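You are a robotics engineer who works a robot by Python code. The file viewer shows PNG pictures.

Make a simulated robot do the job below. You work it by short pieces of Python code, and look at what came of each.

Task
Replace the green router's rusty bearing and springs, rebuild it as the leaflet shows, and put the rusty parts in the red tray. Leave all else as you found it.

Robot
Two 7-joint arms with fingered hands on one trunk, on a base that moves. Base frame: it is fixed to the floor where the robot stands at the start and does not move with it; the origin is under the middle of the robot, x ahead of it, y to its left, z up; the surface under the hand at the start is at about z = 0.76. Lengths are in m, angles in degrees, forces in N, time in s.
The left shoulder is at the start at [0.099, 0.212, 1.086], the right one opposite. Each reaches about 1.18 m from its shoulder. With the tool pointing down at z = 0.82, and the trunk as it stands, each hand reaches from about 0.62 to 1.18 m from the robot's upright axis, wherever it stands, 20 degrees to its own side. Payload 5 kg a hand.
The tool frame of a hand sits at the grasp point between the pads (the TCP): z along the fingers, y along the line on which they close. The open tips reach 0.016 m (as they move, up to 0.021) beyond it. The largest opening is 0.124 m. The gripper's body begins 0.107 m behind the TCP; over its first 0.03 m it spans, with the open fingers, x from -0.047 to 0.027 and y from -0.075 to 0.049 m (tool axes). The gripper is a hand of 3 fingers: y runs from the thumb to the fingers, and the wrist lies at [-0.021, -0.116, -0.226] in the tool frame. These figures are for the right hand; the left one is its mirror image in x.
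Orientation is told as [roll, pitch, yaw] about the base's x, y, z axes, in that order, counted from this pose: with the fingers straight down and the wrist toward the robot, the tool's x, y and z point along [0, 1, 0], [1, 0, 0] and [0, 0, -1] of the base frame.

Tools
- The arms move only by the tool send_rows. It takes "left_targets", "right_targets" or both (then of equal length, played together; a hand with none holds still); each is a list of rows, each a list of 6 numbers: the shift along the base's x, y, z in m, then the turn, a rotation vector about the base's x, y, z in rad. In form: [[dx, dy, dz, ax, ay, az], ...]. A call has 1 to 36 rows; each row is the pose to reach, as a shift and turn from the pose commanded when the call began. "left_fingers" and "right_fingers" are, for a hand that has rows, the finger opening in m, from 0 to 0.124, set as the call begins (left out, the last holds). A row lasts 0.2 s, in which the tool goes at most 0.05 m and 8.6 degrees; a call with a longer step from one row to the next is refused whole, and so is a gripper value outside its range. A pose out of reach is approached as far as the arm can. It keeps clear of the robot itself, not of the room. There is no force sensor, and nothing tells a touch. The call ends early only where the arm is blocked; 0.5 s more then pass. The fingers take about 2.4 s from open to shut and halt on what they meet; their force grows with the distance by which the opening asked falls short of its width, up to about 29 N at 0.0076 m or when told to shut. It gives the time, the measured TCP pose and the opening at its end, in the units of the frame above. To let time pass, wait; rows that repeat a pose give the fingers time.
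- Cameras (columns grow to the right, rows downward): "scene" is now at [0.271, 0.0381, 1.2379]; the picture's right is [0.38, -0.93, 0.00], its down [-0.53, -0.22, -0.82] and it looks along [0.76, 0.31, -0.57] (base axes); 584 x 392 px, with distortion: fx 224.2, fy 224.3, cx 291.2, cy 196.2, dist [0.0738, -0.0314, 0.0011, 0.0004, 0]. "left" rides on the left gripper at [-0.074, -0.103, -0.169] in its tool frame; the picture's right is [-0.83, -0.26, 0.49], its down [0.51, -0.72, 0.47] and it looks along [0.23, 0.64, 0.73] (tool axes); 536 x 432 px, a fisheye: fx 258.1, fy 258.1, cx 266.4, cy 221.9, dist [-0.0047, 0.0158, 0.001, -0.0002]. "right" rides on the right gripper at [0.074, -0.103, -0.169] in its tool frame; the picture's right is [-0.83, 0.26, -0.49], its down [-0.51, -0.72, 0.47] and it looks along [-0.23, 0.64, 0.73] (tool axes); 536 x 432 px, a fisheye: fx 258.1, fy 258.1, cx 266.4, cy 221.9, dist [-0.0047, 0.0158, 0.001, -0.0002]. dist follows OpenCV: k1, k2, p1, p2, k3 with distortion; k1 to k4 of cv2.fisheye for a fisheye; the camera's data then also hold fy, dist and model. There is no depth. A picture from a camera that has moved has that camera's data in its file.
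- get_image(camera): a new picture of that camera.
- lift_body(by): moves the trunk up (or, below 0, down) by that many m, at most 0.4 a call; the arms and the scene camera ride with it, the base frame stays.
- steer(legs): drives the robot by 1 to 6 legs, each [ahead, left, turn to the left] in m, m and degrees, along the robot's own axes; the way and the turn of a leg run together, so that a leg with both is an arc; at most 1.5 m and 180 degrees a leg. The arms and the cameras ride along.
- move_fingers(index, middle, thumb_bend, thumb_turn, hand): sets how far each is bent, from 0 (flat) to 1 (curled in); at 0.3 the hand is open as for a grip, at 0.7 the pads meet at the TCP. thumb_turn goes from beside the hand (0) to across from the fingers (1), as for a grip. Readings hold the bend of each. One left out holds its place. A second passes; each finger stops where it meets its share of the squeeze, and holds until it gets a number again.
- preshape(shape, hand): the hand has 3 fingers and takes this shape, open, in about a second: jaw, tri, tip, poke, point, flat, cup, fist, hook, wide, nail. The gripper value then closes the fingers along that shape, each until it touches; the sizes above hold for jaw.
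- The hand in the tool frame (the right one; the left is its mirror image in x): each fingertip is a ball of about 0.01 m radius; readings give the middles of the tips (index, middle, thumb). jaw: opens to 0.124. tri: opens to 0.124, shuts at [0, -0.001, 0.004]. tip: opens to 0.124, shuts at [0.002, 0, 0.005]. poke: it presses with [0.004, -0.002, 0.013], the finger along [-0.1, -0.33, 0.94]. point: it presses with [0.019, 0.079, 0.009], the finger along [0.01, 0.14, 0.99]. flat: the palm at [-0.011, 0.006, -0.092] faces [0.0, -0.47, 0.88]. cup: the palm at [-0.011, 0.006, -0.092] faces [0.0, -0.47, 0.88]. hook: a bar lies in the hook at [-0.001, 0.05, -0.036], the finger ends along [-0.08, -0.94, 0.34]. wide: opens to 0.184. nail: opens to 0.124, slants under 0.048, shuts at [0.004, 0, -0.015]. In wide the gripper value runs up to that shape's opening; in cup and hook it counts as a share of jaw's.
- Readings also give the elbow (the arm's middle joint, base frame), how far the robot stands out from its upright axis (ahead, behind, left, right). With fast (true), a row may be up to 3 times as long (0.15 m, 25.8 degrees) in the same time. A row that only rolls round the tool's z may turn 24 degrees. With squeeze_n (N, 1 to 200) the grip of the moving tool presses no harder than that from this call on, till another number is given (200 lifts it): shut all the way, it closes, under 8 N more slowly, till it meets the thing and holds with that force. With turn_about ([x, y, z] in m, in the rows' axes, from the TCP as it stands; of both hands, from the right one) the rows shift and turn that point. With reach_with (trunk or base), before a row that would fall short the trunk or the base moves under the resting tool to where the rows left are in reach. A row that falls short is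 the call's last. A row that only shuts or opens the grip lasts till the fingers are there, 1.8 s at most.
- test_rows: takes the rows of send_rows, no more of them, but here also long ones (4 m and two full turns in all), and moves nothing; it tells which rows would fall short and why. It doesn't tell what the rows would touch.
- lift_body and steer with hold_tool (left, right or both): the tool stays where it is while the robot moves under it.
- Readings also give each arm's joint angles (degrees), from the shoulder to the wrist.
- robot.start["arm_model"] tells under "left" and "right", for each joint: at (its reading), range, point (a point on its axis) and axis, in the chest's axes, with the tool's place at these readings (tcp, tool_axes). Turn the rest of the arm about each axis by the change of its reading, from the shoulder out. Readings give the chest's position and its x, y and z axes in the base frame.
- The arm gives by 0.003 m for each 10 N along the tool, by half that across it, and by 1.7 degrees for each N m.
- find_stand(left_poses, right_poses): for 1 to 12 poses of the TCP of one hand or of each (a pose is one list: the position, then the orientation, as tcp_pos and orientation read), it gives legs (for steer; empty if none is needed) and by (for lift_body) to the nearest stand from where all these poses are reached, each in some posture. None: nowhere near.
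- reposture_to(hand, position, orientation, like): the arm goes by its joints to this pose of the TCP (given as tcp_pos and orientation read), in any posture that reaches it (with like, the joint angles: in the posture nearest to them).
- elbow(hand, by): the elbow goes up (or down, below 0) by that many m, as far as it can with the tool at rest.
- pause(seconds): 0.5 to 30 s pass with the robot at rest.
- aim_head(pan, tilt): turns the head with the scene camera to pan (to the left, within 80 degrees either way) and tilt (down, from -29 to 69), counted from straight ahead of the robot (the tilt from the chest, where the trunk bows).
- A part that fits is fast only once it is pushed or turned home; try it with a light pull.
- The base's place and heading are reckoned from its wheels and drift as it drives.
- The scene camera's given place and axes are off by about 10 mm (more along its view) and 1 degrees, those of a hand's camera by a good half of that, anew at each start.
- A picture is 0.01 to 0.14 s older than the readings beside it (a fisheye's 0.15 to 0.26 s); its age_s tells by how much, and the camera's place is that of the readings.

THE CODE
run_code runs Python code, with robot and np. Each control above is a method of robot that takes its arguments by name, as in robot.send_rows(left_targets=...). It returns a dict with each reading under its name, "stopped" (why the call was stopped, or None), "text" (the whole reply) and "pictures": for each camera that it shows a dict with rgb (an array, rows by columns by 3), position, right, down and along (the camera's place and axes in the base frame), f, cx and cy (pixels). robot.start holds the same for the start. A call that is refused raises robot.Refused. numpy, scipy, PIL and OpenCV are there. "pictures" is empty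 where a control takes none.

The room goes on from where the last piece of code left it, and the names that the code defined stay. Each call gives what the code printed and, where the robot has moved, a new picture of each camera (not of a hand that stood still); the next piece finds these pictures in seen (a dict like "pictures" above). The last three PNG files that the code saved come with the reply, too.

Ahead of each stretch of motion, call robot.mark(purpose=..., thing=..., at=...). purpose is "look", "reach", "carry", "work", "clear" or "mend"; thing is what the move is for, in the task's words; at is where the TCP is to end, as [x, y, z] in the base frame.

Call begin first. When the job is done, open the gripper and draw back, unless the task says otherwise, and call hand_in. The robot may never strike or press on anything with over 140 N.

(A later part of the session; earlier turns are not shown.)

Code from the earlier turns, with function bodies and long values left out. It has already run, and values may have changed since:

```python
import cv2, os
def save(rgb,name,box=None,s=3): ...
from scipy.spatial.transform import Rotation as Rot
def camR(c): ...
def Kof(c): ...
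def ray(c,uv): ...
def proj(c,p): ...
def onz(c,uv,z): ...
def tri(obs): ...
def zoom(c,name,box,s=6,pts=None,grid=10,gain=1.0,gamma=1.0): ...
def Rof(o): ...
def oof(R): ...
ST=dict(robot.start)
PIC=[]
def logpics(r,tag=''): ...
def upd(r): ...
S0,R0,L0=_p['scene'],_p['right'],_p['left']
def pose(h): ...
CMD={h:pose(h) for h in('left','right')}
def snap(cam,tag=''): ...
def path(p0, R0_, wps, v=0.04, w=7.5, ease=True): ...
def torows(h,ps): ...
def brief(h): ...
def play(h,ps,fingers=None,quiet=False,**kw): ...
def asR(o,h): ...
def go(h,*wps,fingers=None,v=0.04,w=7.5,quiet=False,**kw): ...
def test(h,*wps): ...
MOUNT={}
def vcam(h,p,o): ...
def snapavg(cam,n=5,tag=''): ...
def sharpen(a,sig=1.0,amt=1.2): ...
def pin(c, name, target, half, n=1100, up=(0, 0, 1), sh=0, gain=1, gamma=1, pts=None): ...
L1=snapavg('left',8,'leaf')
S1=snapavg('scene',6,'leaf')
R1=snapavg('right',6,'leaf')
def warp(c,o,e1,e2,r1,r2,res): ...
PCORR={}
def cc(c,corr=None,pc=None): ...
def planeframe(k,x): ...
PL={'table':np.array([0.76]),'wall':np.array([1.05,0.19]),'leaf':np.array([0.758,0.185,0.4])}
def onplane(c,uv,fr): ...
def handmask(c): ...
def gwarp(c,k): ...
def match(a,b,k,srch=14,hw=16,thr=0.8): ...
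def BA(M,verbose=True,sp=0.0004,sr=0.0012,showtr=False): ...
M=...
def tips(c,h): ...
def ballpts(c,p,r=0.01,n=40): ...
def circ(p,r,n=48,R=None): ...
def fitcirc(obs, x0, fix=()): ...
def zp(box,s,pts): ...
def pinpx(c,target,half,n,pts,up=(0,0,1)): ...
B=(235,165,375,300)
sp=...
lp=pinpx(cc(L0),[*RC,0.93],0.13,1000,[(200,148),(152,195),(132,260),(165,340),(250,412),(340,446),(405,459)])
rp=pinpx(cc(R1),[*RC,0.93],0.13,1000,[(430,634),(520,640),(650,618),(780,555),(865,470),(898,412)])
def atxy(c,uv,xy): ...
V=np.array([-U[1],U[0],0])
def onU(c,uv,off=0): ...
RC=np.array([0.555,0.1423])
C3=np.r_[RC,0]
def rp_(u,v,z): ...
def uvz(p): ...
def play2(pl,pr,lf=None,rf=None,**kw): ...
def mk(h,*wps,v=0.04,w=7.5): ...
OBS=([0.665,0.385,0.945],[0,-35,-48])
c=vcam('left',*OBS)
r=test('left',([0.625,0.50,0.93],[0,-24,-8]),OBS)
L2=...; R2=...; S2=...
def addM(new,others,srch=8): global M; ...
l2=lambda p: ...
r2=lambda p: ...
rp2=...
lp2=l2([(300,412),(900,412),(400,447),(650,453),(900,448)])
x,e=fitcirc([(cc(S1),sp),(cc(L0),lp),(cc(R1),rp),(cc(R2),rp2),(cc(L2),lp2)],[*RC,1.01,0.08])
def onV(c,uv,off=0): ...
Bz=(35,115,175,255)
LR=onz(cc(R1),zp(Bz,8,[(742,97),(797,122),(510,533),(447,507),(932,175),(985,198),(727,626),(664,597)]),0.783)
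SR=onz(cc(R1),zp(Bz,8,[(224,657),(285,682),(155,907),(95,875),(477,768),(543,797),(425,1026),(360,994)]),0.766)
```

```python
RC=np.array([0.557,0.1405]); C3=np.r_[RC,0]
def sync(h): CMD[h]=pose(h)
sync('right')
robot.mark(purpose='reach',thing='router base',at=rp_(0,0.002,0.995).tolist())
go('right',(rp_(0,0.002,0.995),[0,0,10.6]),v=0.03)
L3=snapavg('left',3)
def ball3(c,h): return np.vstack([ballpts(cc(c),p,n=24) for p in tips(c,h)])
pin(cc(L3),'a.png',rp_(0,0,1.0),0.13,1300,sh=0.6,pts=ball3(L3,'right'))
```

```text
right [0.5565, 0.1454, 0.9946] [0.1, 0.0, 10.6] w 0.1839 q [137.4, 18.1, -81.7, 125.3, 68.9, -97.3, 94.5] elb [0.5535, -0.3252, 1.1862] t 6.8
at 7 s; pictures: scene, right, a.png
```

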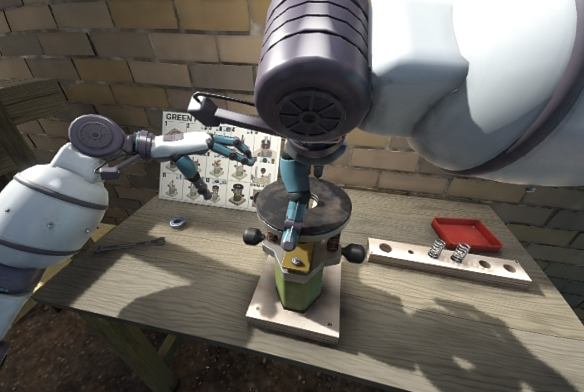

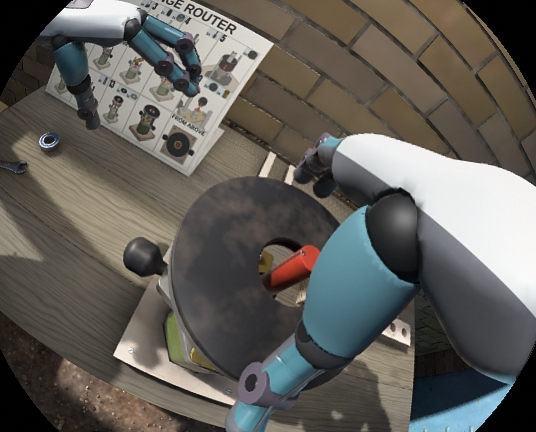

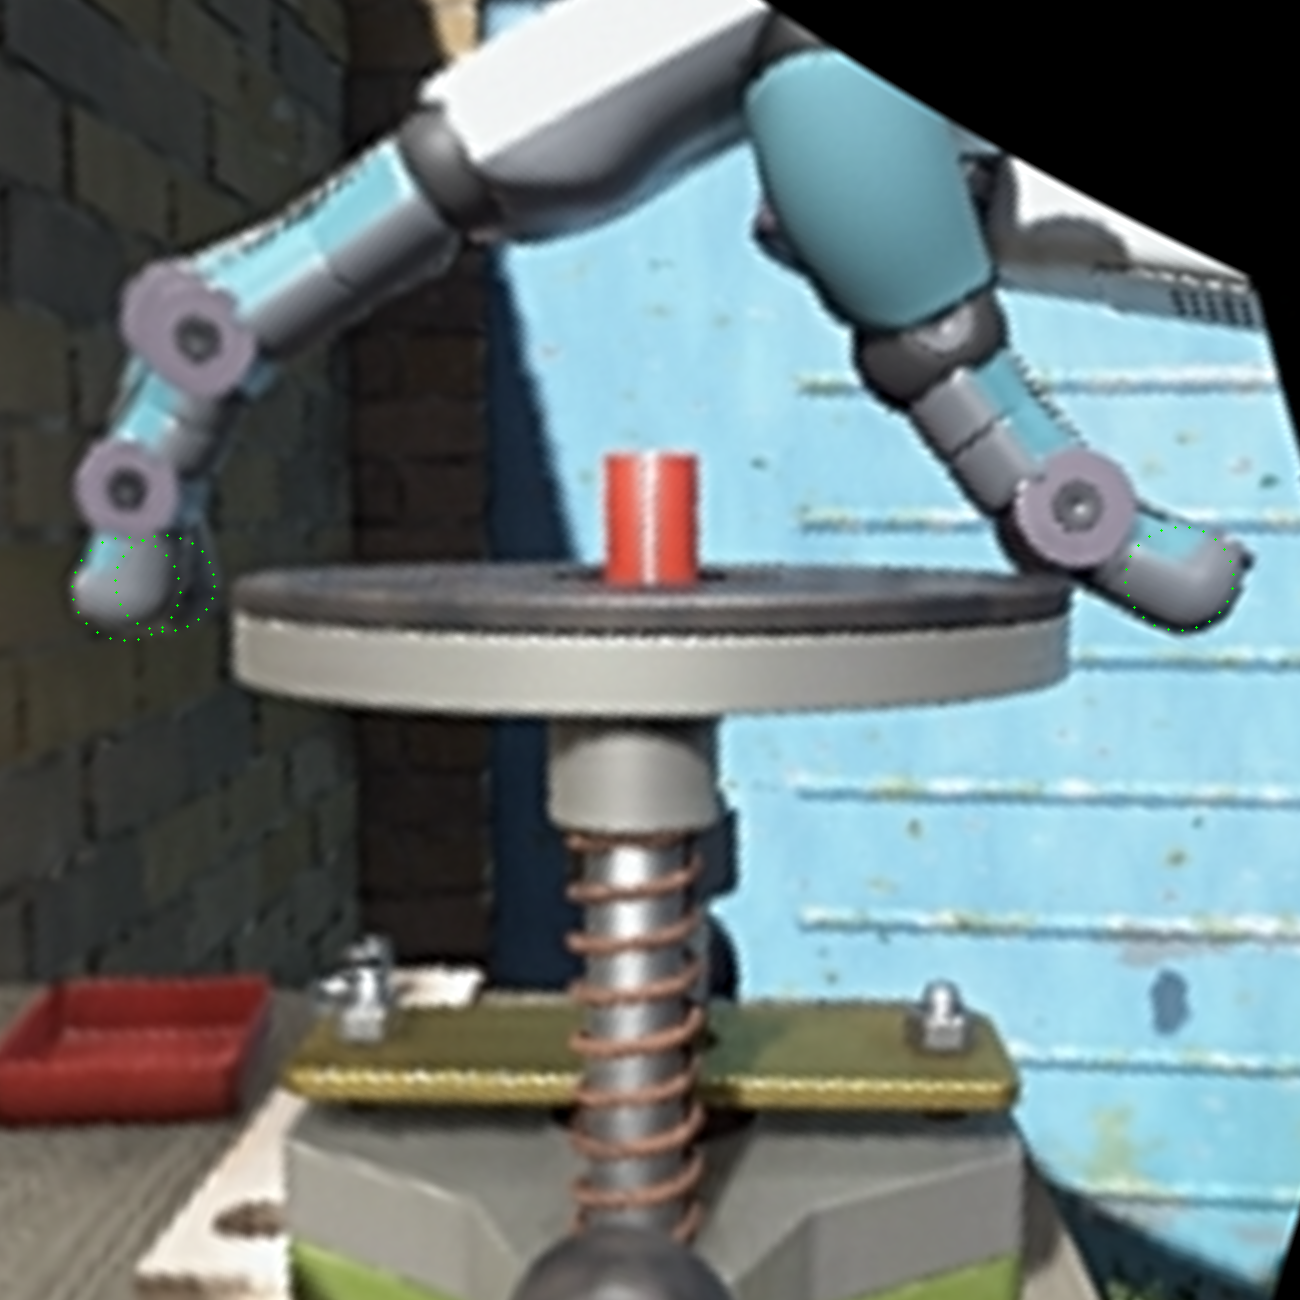

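```python
r=robot.get_image(camera='scene'); upd(r); print(r['text'])
AM=robot.start['arm_model']
def fk(h,q,st=None,full=False):
    st=st or ST; m=AM[h]; T=np.eye(3); t=np.zeros(3); J=[]
    for i in range(7):
        a=T@np.array(m['axis'][i]); p=T@np.array(m['point'][i])+t; J.append(p)
        Q=Rot.from_rotvec(a/np.linalg.norm(a)*np.radians(q[i]-m['at'][i])).as_matrix()
        T=Q@T; t=Q@(t-p)+p
    Cx=np.array(st['chest axes']).T; c0=np.array(st['chest position'])
    p=c0+Cx@(T@np.array(m['tcp'])+t); R=Cx@T@np.array(m['tool_axes']).T
    return (p,R,[c0+Cx@j for j in J]) if full else (p,R)
p,R,J=fk('right',ST['right_joint angles'],full=True); print(p,oof(R)); print(np.array(J)); print(CMD['right'][0])
test('right',(CMD['right'][0]+[0,0,0.001],None))
zoom(cc(S2),'a.png',(150,110,290,215),8)
```

```text
taken
[0.5562 0.1441 0.995 ] [ 0.0946  0.1527 10.4696]
[[ 0.0977 -0.1283  1.089 ]
 [ 0.0977 -0.212   1.089 ]
 [ 0.2315 -0.2566  1.116 ]
 [ 0.5533 -0.3269  1.1861]
 [ 0.5416 -0.1827  1.2038]
 [ 0.4468  0.1018  1.2208]
 [ 0.4792  0.1078  1.1768]]
[0.5566 0.1425 0.995 ]
every row is in reach
right fingertips at the last pose, as now bent (base frame): [[0.654, 0.17, 1.015], [0.659, 0.146, 1.014], [0.455, 0.124, 1.016]]
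at 7 s; pictures: scene, a.png
```

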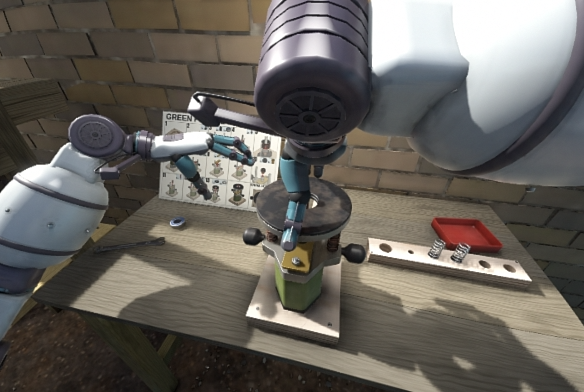

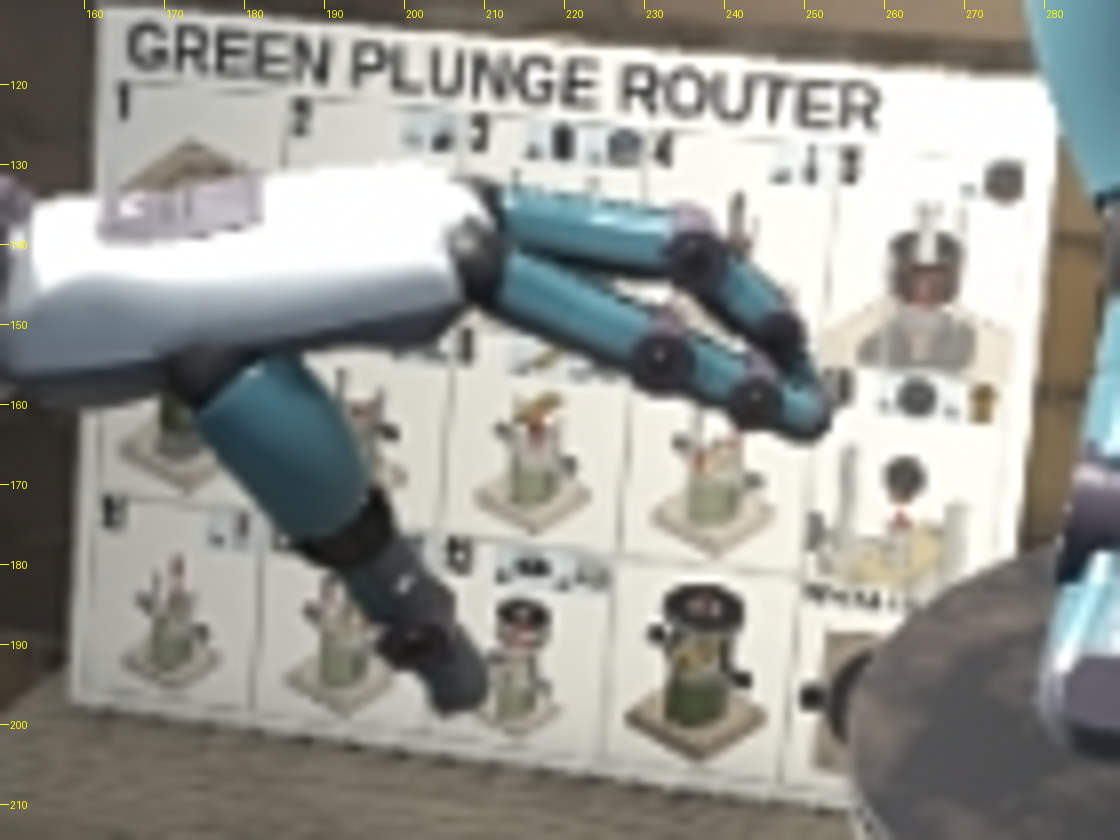

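```python
r=robot.get_image(camera='right'); print(r.keys(), r['pictures']['right']['position'])
print(vcam('right',*pose('right'))['position'])
r=upd(robot.pause(seconds=0.5)); print(r['text'])
```

```text
dict_keys(['stopped', 'text', 'taken', 'pictures']) [0.4414 0.1976 1.1643]
[0.4402 0.1989 1.1626]
clock: 7.4
left_tcp_pos: [0.6637, 0.3859, 0.9435]
left_orientation: [0.1, -35.1, -47.9]
left_gripper_width: 0.1236
left_shape: jaw
left_bend: [0.3, 0.3, 0.3, 0.97]
left_fingertips: [[-0.009, 0.0708, 0.0038], [0.0154, 0.0718, 0.005], [-0.0003, -0.0726, 0.0014]]
left_joint angles: [43.6, 50.7, 20.7, 114.6, 99.5, -67.1, -32.6]
left_elbow: [0.1697, 0.5889, 0.8015]
right_tcp_pos: [0.5565, 0.1455, 0.9945]
right_orientation: [0.1, 0.1, 10.6]
right_gripper_width: 0.1839
right_shape: wide
right_bend: [0.15, 0.16, 0.0, 1.0]
right_fingertips: [[0.0089, 0.1008, -0.018], [-0.0157, 0.1016, -0.018], [0.0001, -0.1031, -0.0201]]
right_joint angles: [137.4, 18.1, -81.7, 125.3, 68.9, -97.3, 94.5]
right_elbow: [0.5535, -0.3252, 1.1862]
trunk travel left (down, up): [-0.275, 0.288]
robot x, y, heading: [0.0006, 0.0024, -0.1]
stands out: [0.732, 0.297, 0.699, 0.405]
chest position: [0.0817, -0.0002, 1.1008]
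chest axes: [[0.8088, 0.0, -0.5881], [0.0, 1.0, 0.0], [0.5881, 0.0, 0.8088]]
head pan, tilt: [22.3, 34.8]
at 7 s; pictures: scene
```

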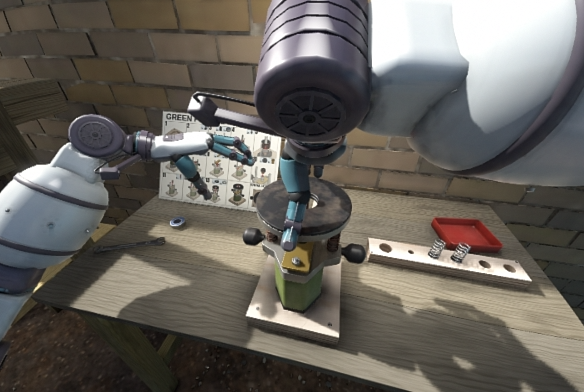

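```python
for c in PIC:
    if c['cam']!='scene':
        h=c['cam']; s=c['st']; p=np.array(s[h+'_tcp_pos']); R=Rof(s[h+'_orientation'])
        print(c['id'],h,(R.T@(c['position']-p)*1000).round(1),np.degrees(Rot.from_matrix((R.T@camR(c))@MOUNT[h][1].T).as_rotvec()).round(2), 'fk-tcp',((fk(h,s[h+'_joint angles'],s)[0]-p)*1000).round(1),'pc',(PCORR.get(c['id'],np.zeros(6))*1000).round(1))
    else: print(c['id'],'scene',c['position'],c['along'])
for i in range(3):
    c=robot.get_image(camera='left')['pictures']['left']; print(c['position'],c['along'])
print(L2['position'],L3['position'],L2['along'],L3['along'])
print(np.abs(L2['rgb']-L3['rgb'])[250:400,330:500].mean(), cv2.phaseCorrelate(L2['rgb'].mean(2)[200:328,330:458],L3['rgb'].mean(2)[200:328,330:458]))
```

```text
0 scene [0.271  0.0381 1.2379] [ 0.7604  0.3112 -0.5701]
1 right [  74.3 -104.5 -167.9] [-0.  0. -0.] fk-tcp [-1.   0.6 -0.4] pc [-0.3 -0.  -0.1 -0.  -0.1  0.1]
2 left [ -73.8 -104.3 -168.3] [-0. -0.  0.] fk-tcp [-0.1  0.7 -0.9] pc [0.8 0.5 0.3 0.  0.3 0.1]
3 left [ -74.7 -104.  -169. ] [ 0.01 -0.02 -0.11] fk-tcp [ 0.5 -0.6  0.5] pc [0. 0. 0. 0. 0. 0.]
4 scene [0.2709 0.0381 1.238 ] [ 0.7604  0.3113 -0.57  ]
5 left [ -74.7 -104.  -169. ] [ 0.01 -0.02 -0.11] fk-tcp [ 0.5 -0.6  0.5] pc [-0.4 -0.4 -0.1  0.1 -0.   0.4]
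6 scene [0.2709 0.0381 1.238 ] [ 0.7604  0.3113 -0.57  ]
7 right [  74.3 -104.6 -167.9] [-0.  0. -0.] fk-tcp [-1.   0.6 -0.5] pc [-0.3  0.1 -0.1  0.1  0.2 -0.3]
8 left [ -74.2 -103.3 -169.2] [ 0.04 -0.14 -0.07] fk-tcp [ 0.  -1.3  0.9] pc [-0.5 -0.3 -0.3 -0.2 -0.3 -0.4]
9 right [  74.5 -103.9 -168.5] [0.04 0.01 0.07] fk-tcp [ 0.1 -1.  -0.2] pc [ 0.8  0.2  0.2  0.1 -0.1  0.2]
10 scene [0.271  0.0381 1.238 ] [ 0.7604  0.3112 -0.5701]
11 left [ -74.2 -103.3 -169.2] [ 0.04 -0.13 -0.06] fk-tcp [-0.5 -0.6  0.7] pc [0. 0. 0. 0. 0. 0.]
[0.4867 0.4708 1.0224] [ 0.8057 -0.5457 -0.2301]
[0.4867 0.4708 1.0224] [ 0.8057 -0.5457 -0.2301]
[0.4867 0.4708 1.0224] [ 0.8057 -0.5457 -0.2301]
[0.4867 0.4708 1.0224] [0.4865 0.4708 1.0226] [ 0.8057 -0.5457 -0.2301] [ 0.8058 -0.5457 -0.23  ]
5.779248801742921 ((0.03677955178927306, -0.1346239633487727), 0.9950267755664197)
at 7 s; pictures: none, as the robot has not moved
```

```python
robot.mark(purpose='reach',thing='router base',at=rp_(-0.0176,0.002,1.003).tolist())
upd(robot.move_fingers(index=0.1,middle=0.1,hand='right')); print(ST['right_fingertips'],ST['right_bend'])
go('right',(rp_(-0.0176,0.002,1.003),[0,5,10.6]),v=0.015)
print(CMD['right'][0],ST['right_fingertips'],ST['chest position'])
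L4=snapavg('left',3)
pin(cc(L4),'a.png',rp_(0,0,1.0),0.13,1300,sh=0.6,pts=ball3(L4,'right'))
```

```text
[[0.013, 0.0985, -0.0117], [-0.0154, 0.0982, -0.0039], [0.0001, -0.1031, -0.0201]] [0.15, 0.18, 0.0, 1.0]
right [0.539, 0.1398, 1.0023] [-0.3, 4.9, 10.4] w 0.1983 q [139.0, 17.9, -80.4, 124.3, 75.6, -97.7, 94.1] elb [0.5532, -0.326, 1.1941] t 9.5  
[0.5393 0.1392 1.003 ] [[0.0135, 0.1107, -0.0205], [-0.0147, 0.1125, -0.0094], [0.0001, -0.1031, -0.0201]] [0.0819, -0.0003, 1.0967]
at 9 s; pictures: scene, right, a.png
```

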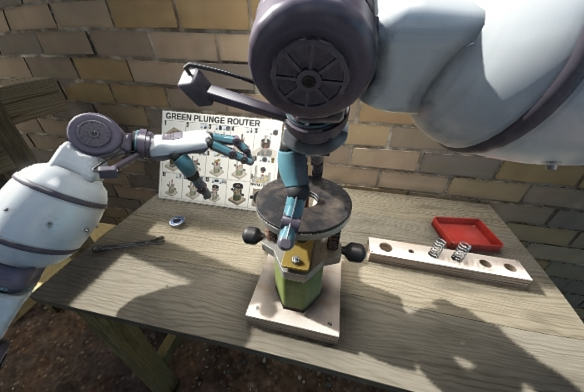

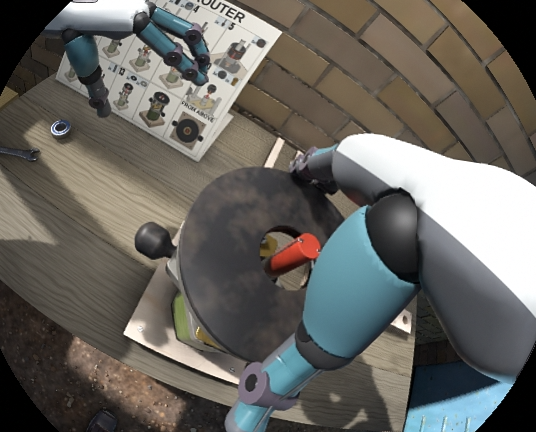

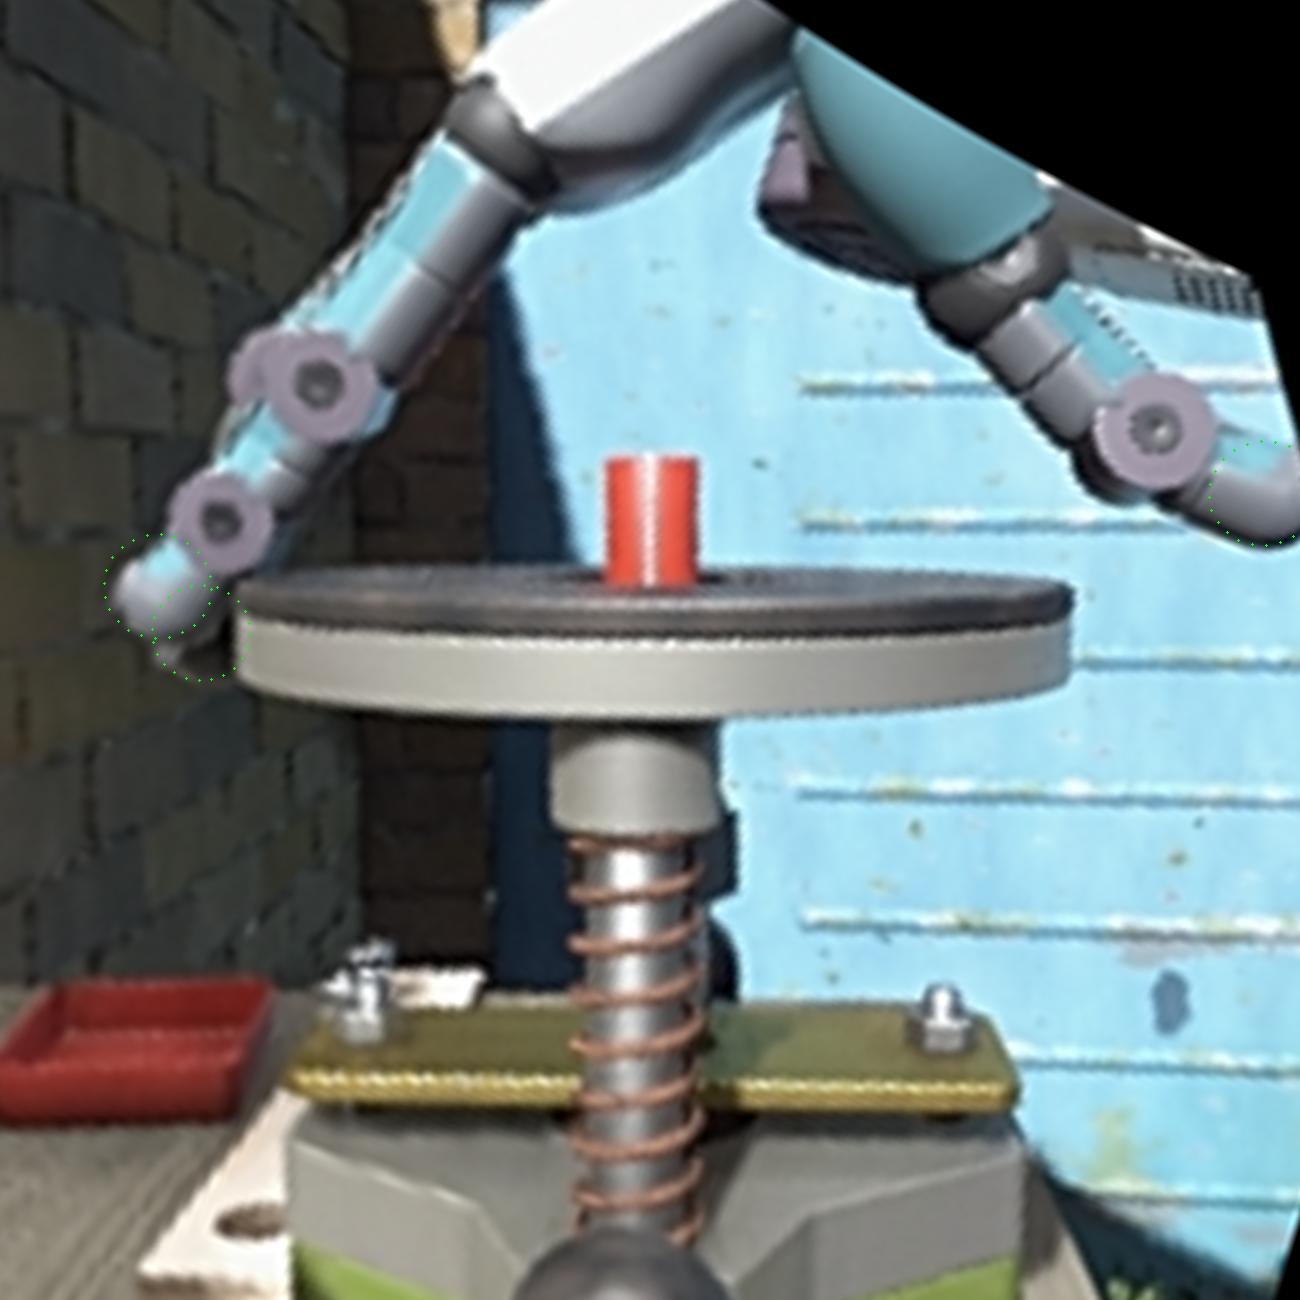

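```python
print(ST['right_bend'])
upd(robot.move_fingers(index=0.6,middle=0.6,thumb_bend=0.6,hand='right')); brief('right'); print(ST['right_fingertips'],ST['right_bend'])
L5=snapavg('left',3)
pin(cc(L5),'a.png',rp_(0,0,1.0),0.13,1300,sh=0.6,pts=ball3(L5,'right'))
```

```text
[0.06, 0.1, 0.0, 1.0]
right [0.5391, 0.1421, 1.0054] [-0.1, 4.7, 10.4] w 0.1623 q [139.1, 17.9, -80.2, 124.3, 75.6, -97.7, 94.2] elb [0.5543, -0.3267, 1.197] t 10.8  
[[0.0118, 0.1026, -0.0138], [-0.0165, 0.1036, -0.0036], [-0.0187, -0.0709, -0.0023]] [0.11, 0.15, 0.0, 1.0]
at 11 s; pictures: scene, right, a.png
```

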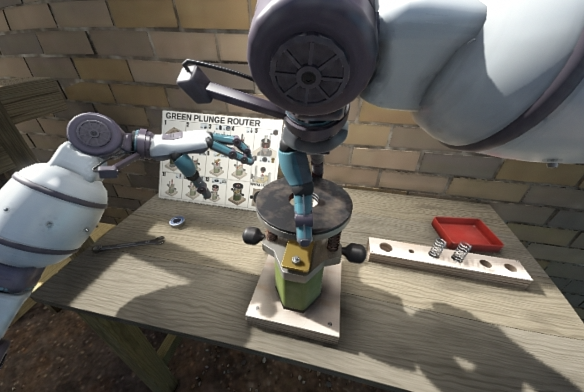

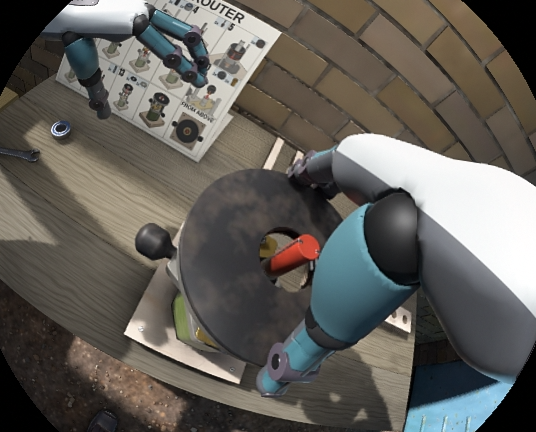

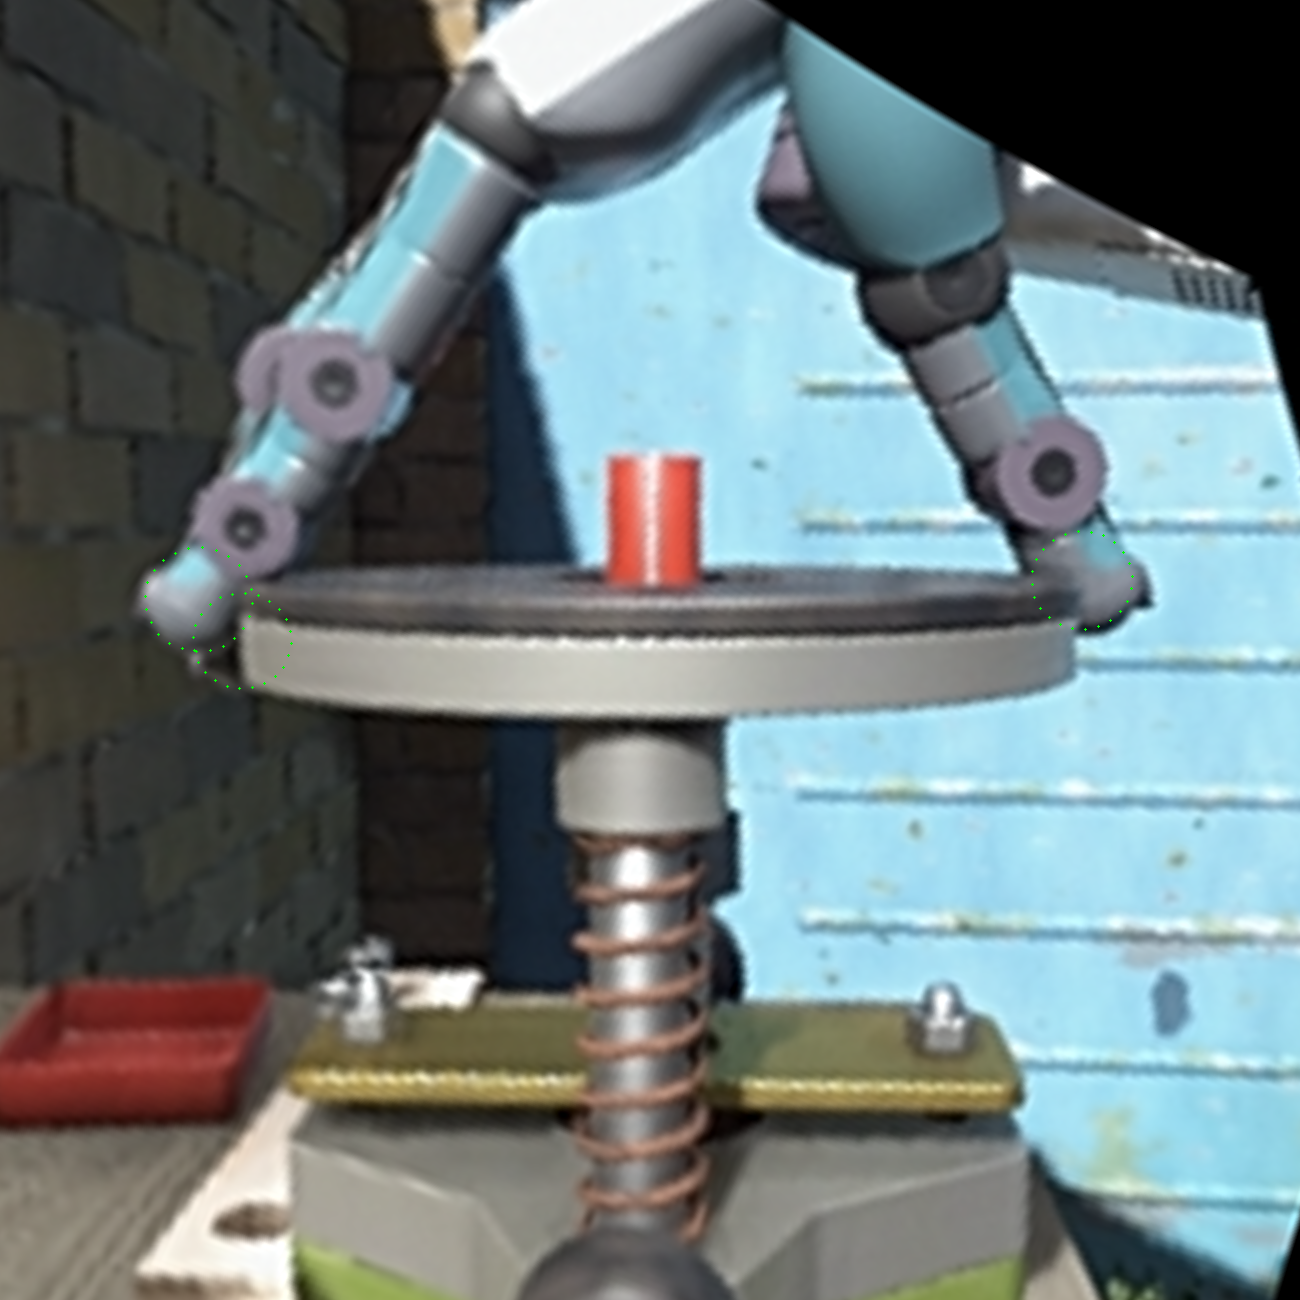

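```python
robot.mark(purpose='carry',thing='router base',at=(CMD['right'][0]+[0,0,0.011]).tolist())
go('right',(CMD['right'][0]+[0,0,0.011],None),v=0.004); print(ST['right_fingertips'],ST['right_bend'],CMD['right'][0])
L6=snapavg('left',3)
pin(cc(L6),'a.png',rp_(0,0,1.0),0.13,1300,sh=0.6,pts=ball3(L6,'right'))
```

```text
right [0.5424, 0.1419, 1.0174] [-0.3, 5.6, 10.7] w 0.1353 q [139.7, 17.8, -79.0, 122.9, 77.5, -98.1, 92.6] elb [0.5516, -0.3255, 1.2011] t 12.1  
[[0.0122, 0.0966, -0.0087], [-0.0206, 0.0965, -0.0001], [-0.0191, -0.0513, 0.0047]] [0.15, 0.18, 0.05, 1.0] [0.5393 0.1392 1.014 ]
at 12 s; pictures: scene, right, a.png
```

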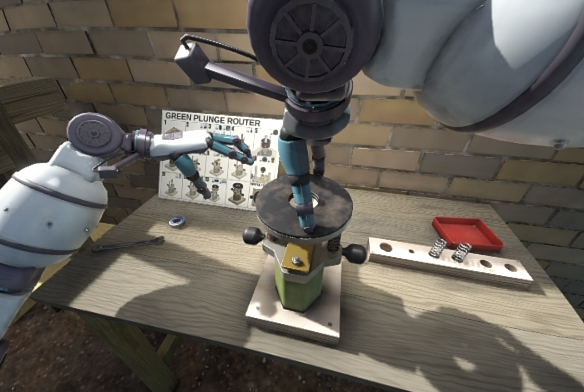

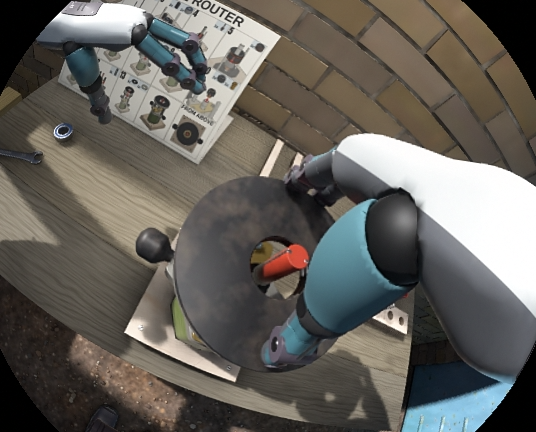

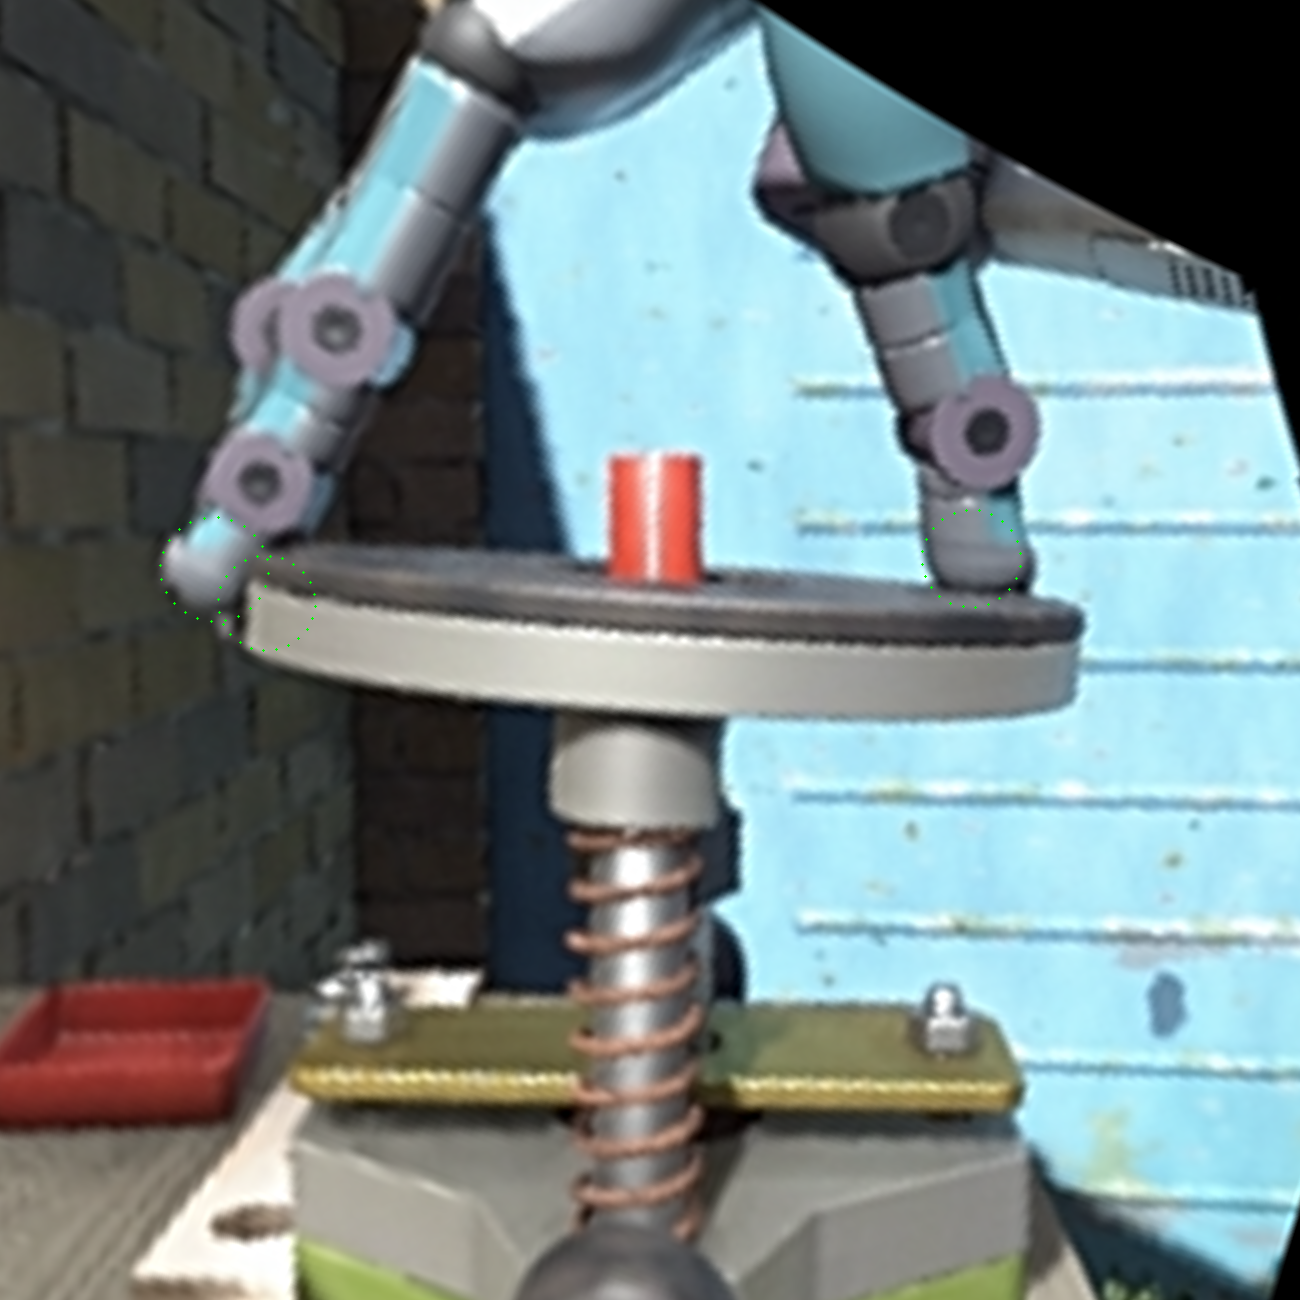

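```python
robot.mark(purpose='mend',thing='router base',at=rp_(-0.009,0.002,0.9966).tolist())
p0=CMD['right'][0]
ps=mk('right',(rp_(-0.010,0.002,1.012),[0,6,10.6]),v=0.002)
play('right',ps+[ps[-1]]*2,fingers=0.184); print(ST['right_fingertips'],ST['right_bend'],ST['right_shape'])
L7=snapavg('left',3)
pin(cc(L7),'a.png',rp_(0,0,1.0),0.13,1000,sh=0.6,pts=ball3(L7,'right'))
```

```text
right [0.5472, 0.1419, 1.012] [-0.3, 5.8, 10.4] w 0.184 q [139.1, 17.8, -79.5, 122.4, 77.0, -98.0, 92.4] elb [0.5512, -0.3231, 1.1971] t 14.0  
[[0.0086, 0.1018, -0.0201], [-0.0147, 0.1017, -0.0189], [0.0004, -0.1029, -0.02]] [0.14, 0.16, 0.0, 1.0] wide
at 14 s; pictures: scene, right, a.png
```

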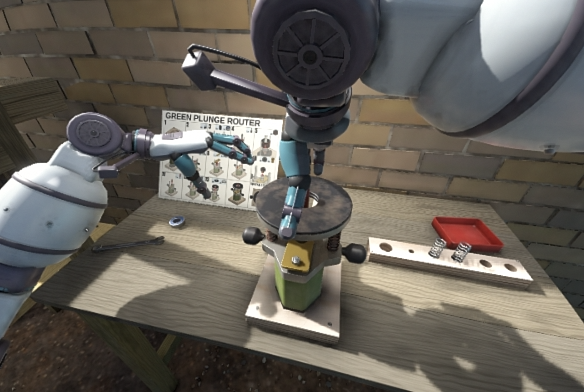

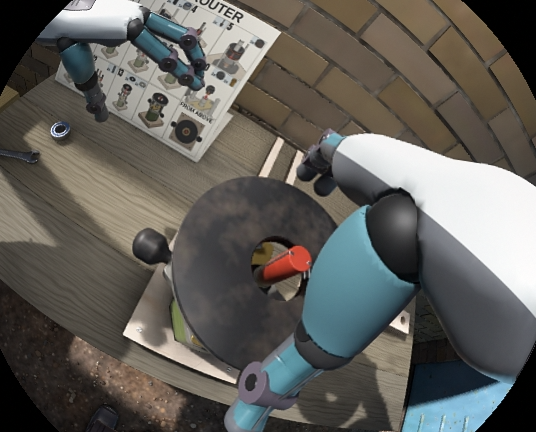

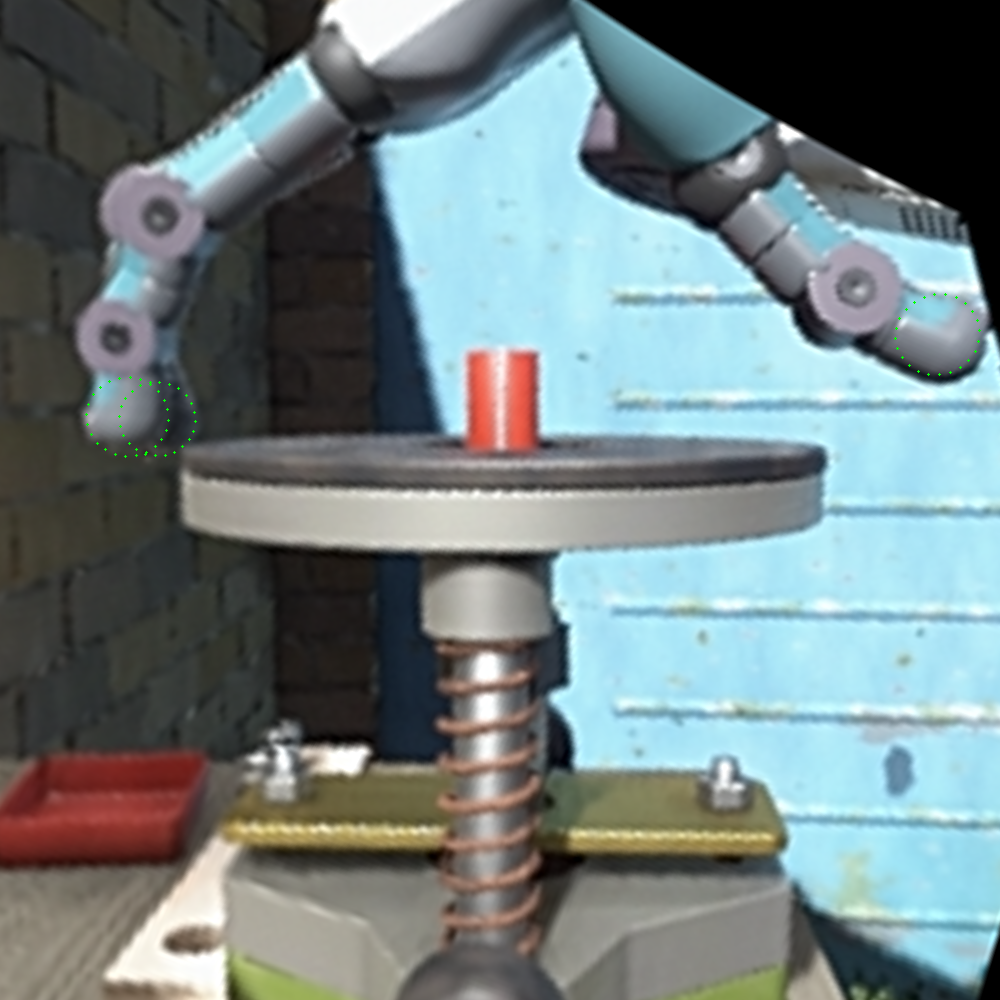

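```python
upd(robot.move_fingers(thumb_bend=0.15,thumb_turn=0.97,hand='right')); print(ST['right_fingertips'],ST['right_bend'])
L8=snapavg('left',3)
pin(cc(L8),'a.png',rp_(0,0,1.0),0.13,1000,sh=0.6,pts=ball3(L8,'right'))
```

```text
[[0.0089, 0.1014, -0.0192], [-0.0157, 0.1018, -0.0193], [0.0077, -0.0895, -0.0035]] [0.14, 0.16, 0.25, 0.95]
at 15 s; pictures: scene, right, a.png
```

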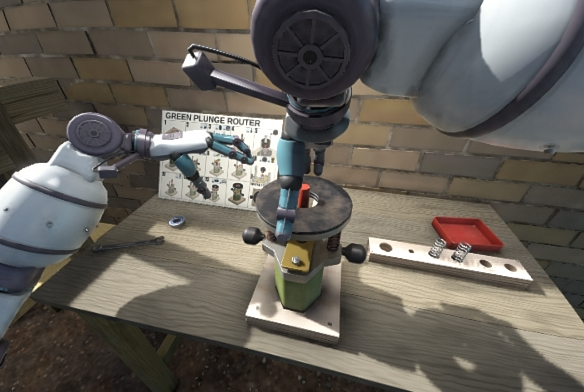

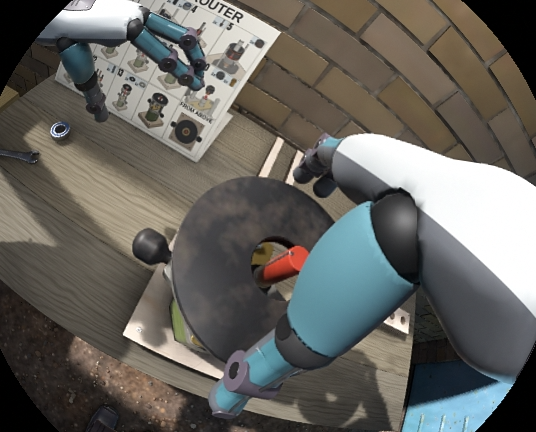

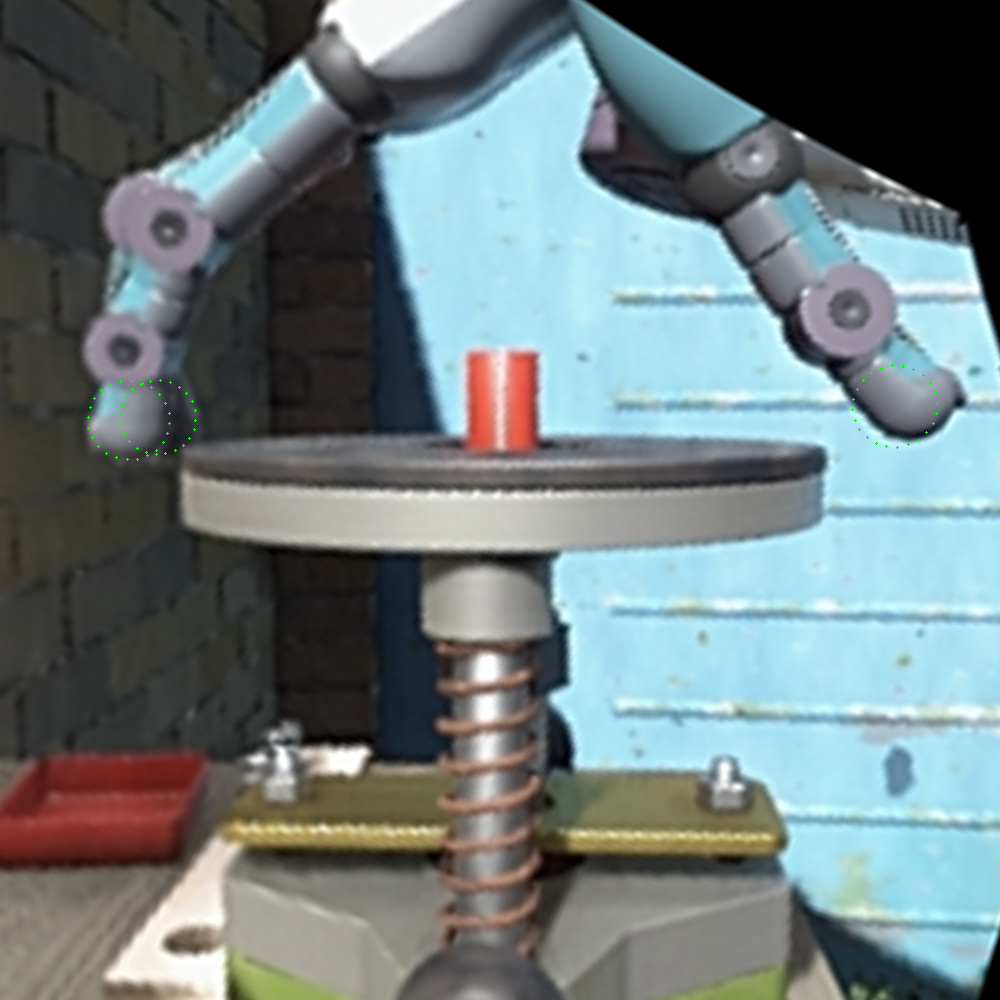

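```python
robot.mark(purpose='reach',thing='router base',at=rp_(-0.0137,0.001,0.9962).tolist())
go('right',(rp_(-0.010,0.0005,0.9975),[0,7.5,10.6]),(rp_(-0.0137,0.0005,0.9962),[0,7.5,10.6]),v=0.007)
print(uvz(pose('right')[0]),ST['right_fingertips'],ST['right_bend'])
upd(robot.move_fingers(thumb_bend=0.55,hand='right')); brief('right'); print(uvz(pose('right')[0]),ST['right_fingertips'],ST['right_bend'])
L9=snapavg('left',3)
pin(cc(L9),'a.png',rp_(0,0,1.0),0.13,1300,sh=0.6,pts=ball3(L9,'right'))
```

```text
right [0.5446, 0.1388, 0.9958] [-0.2, 7.4, 10.2] w 0.1742 q [137.8, 18.2, -80.1, 122.8, 76.9, -97.6, 92.5] elb [0.5538, -0.3311, 1.1857] t 16.0  
[-0.0125  0.0006  0.9958] [[0.0089, 0.1014, -0.0192], [-0.0157, 0.1018, -0.0193], [0.0073, -0.0866, -0.0024]] [0.14, 0.16, 0.26, 0.94]
right [0.5421, 0.1394, 0.9975] [-0.1, 7.7, 10.7] w 0.1645 q [137.7, 18.3, -79.9, 122.8, 77.4, -97.5, 92.2] elb [0.5533, -0.3289, 1.1849] t 17.3  
[-0.0148  0.0017  0.9975] [[0.0085, 0.1032, -0.0198], [-0.0163, 0.1033, -0.0184], [0.0049, -0.0746, 0.0006]] [0.13, 0.15, 0.18, 0.98]
at 17 s; pictures: scene, right, a.png
```

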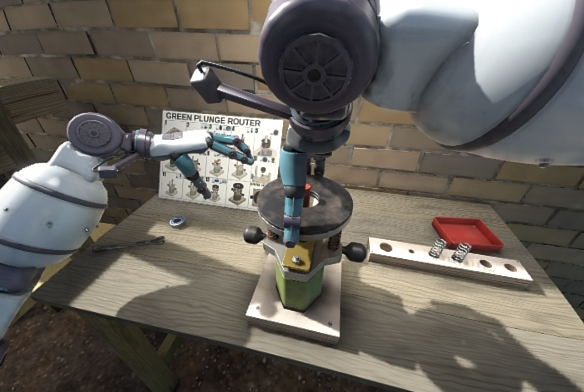

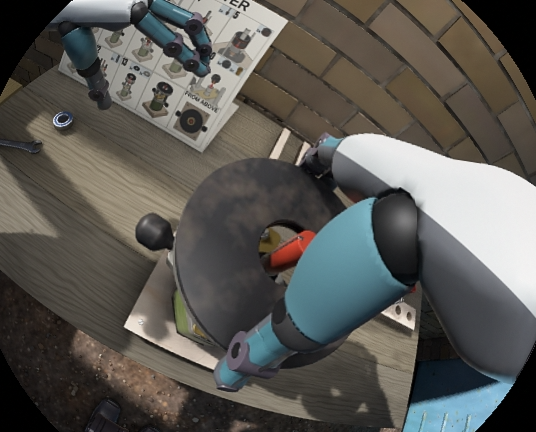

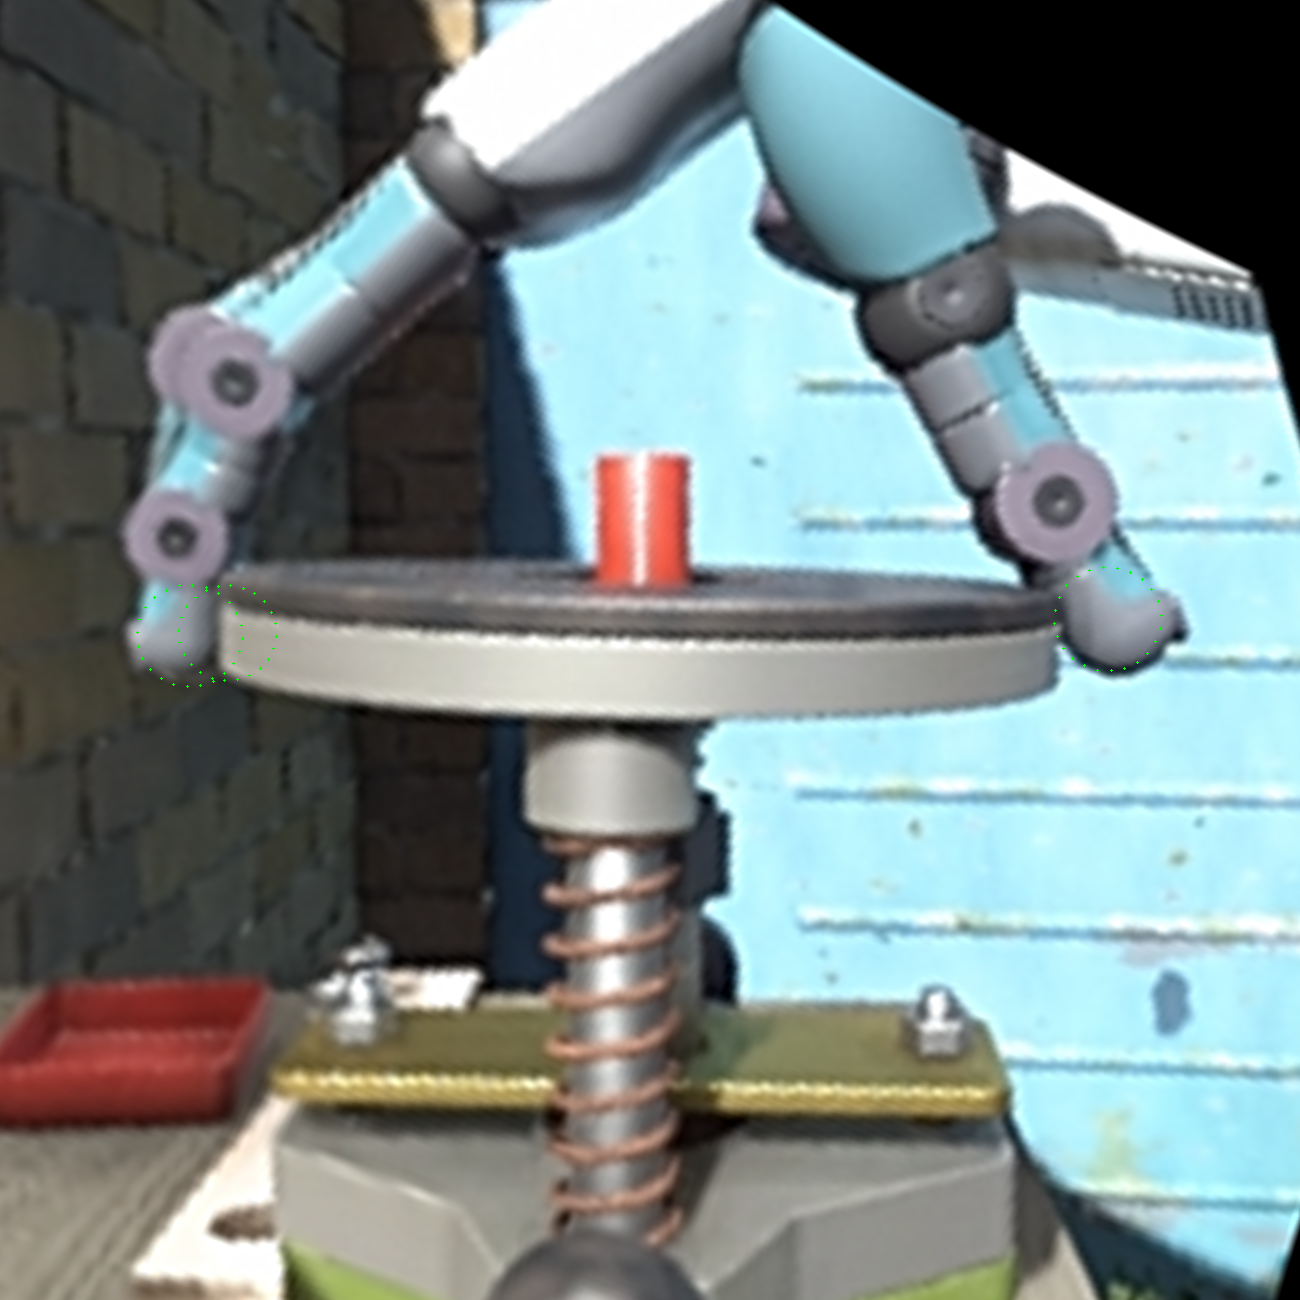

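```python
robot.mark(purpose='carry',thing='router base',at=rp_(-0.0162,0.001,1.007).tolist())
go('right',(rp_(-0.016,0.0008,0.9975),None),(rp_(-0.0162,0.0008,1.007),None),v=0.003)
print(uvz(pose('right')[0]),ST['right_fingertips'],ST['right_bend'])
L10=snapavg('left',3)
pin(cc(L10),'a.png',rp_(0,0,1.0),0.13,1300,sh=0.6,pts=ball3(L10,'right'))
```

```text
right [0.5424, 0.139, 1.0049] [-0.1, 8.3, 10.7] w 0.1605 q [138.1, 18.1, -79.1, 122.3, 78.6, -98.1, 91.9] elb [0.55, -0.3269, 1.1877] t 19.1  
[-0.0146  0.0012  1.0049] [[0.0083, 0.1027, -0.0201], [-0.0163, 0.1033, -0.0184], [0.0038, -0.0708, 0.0035]] [0.14, 0.15, 0.21, 0.97]
at 19 s; pictures: scene, right, a.png
```

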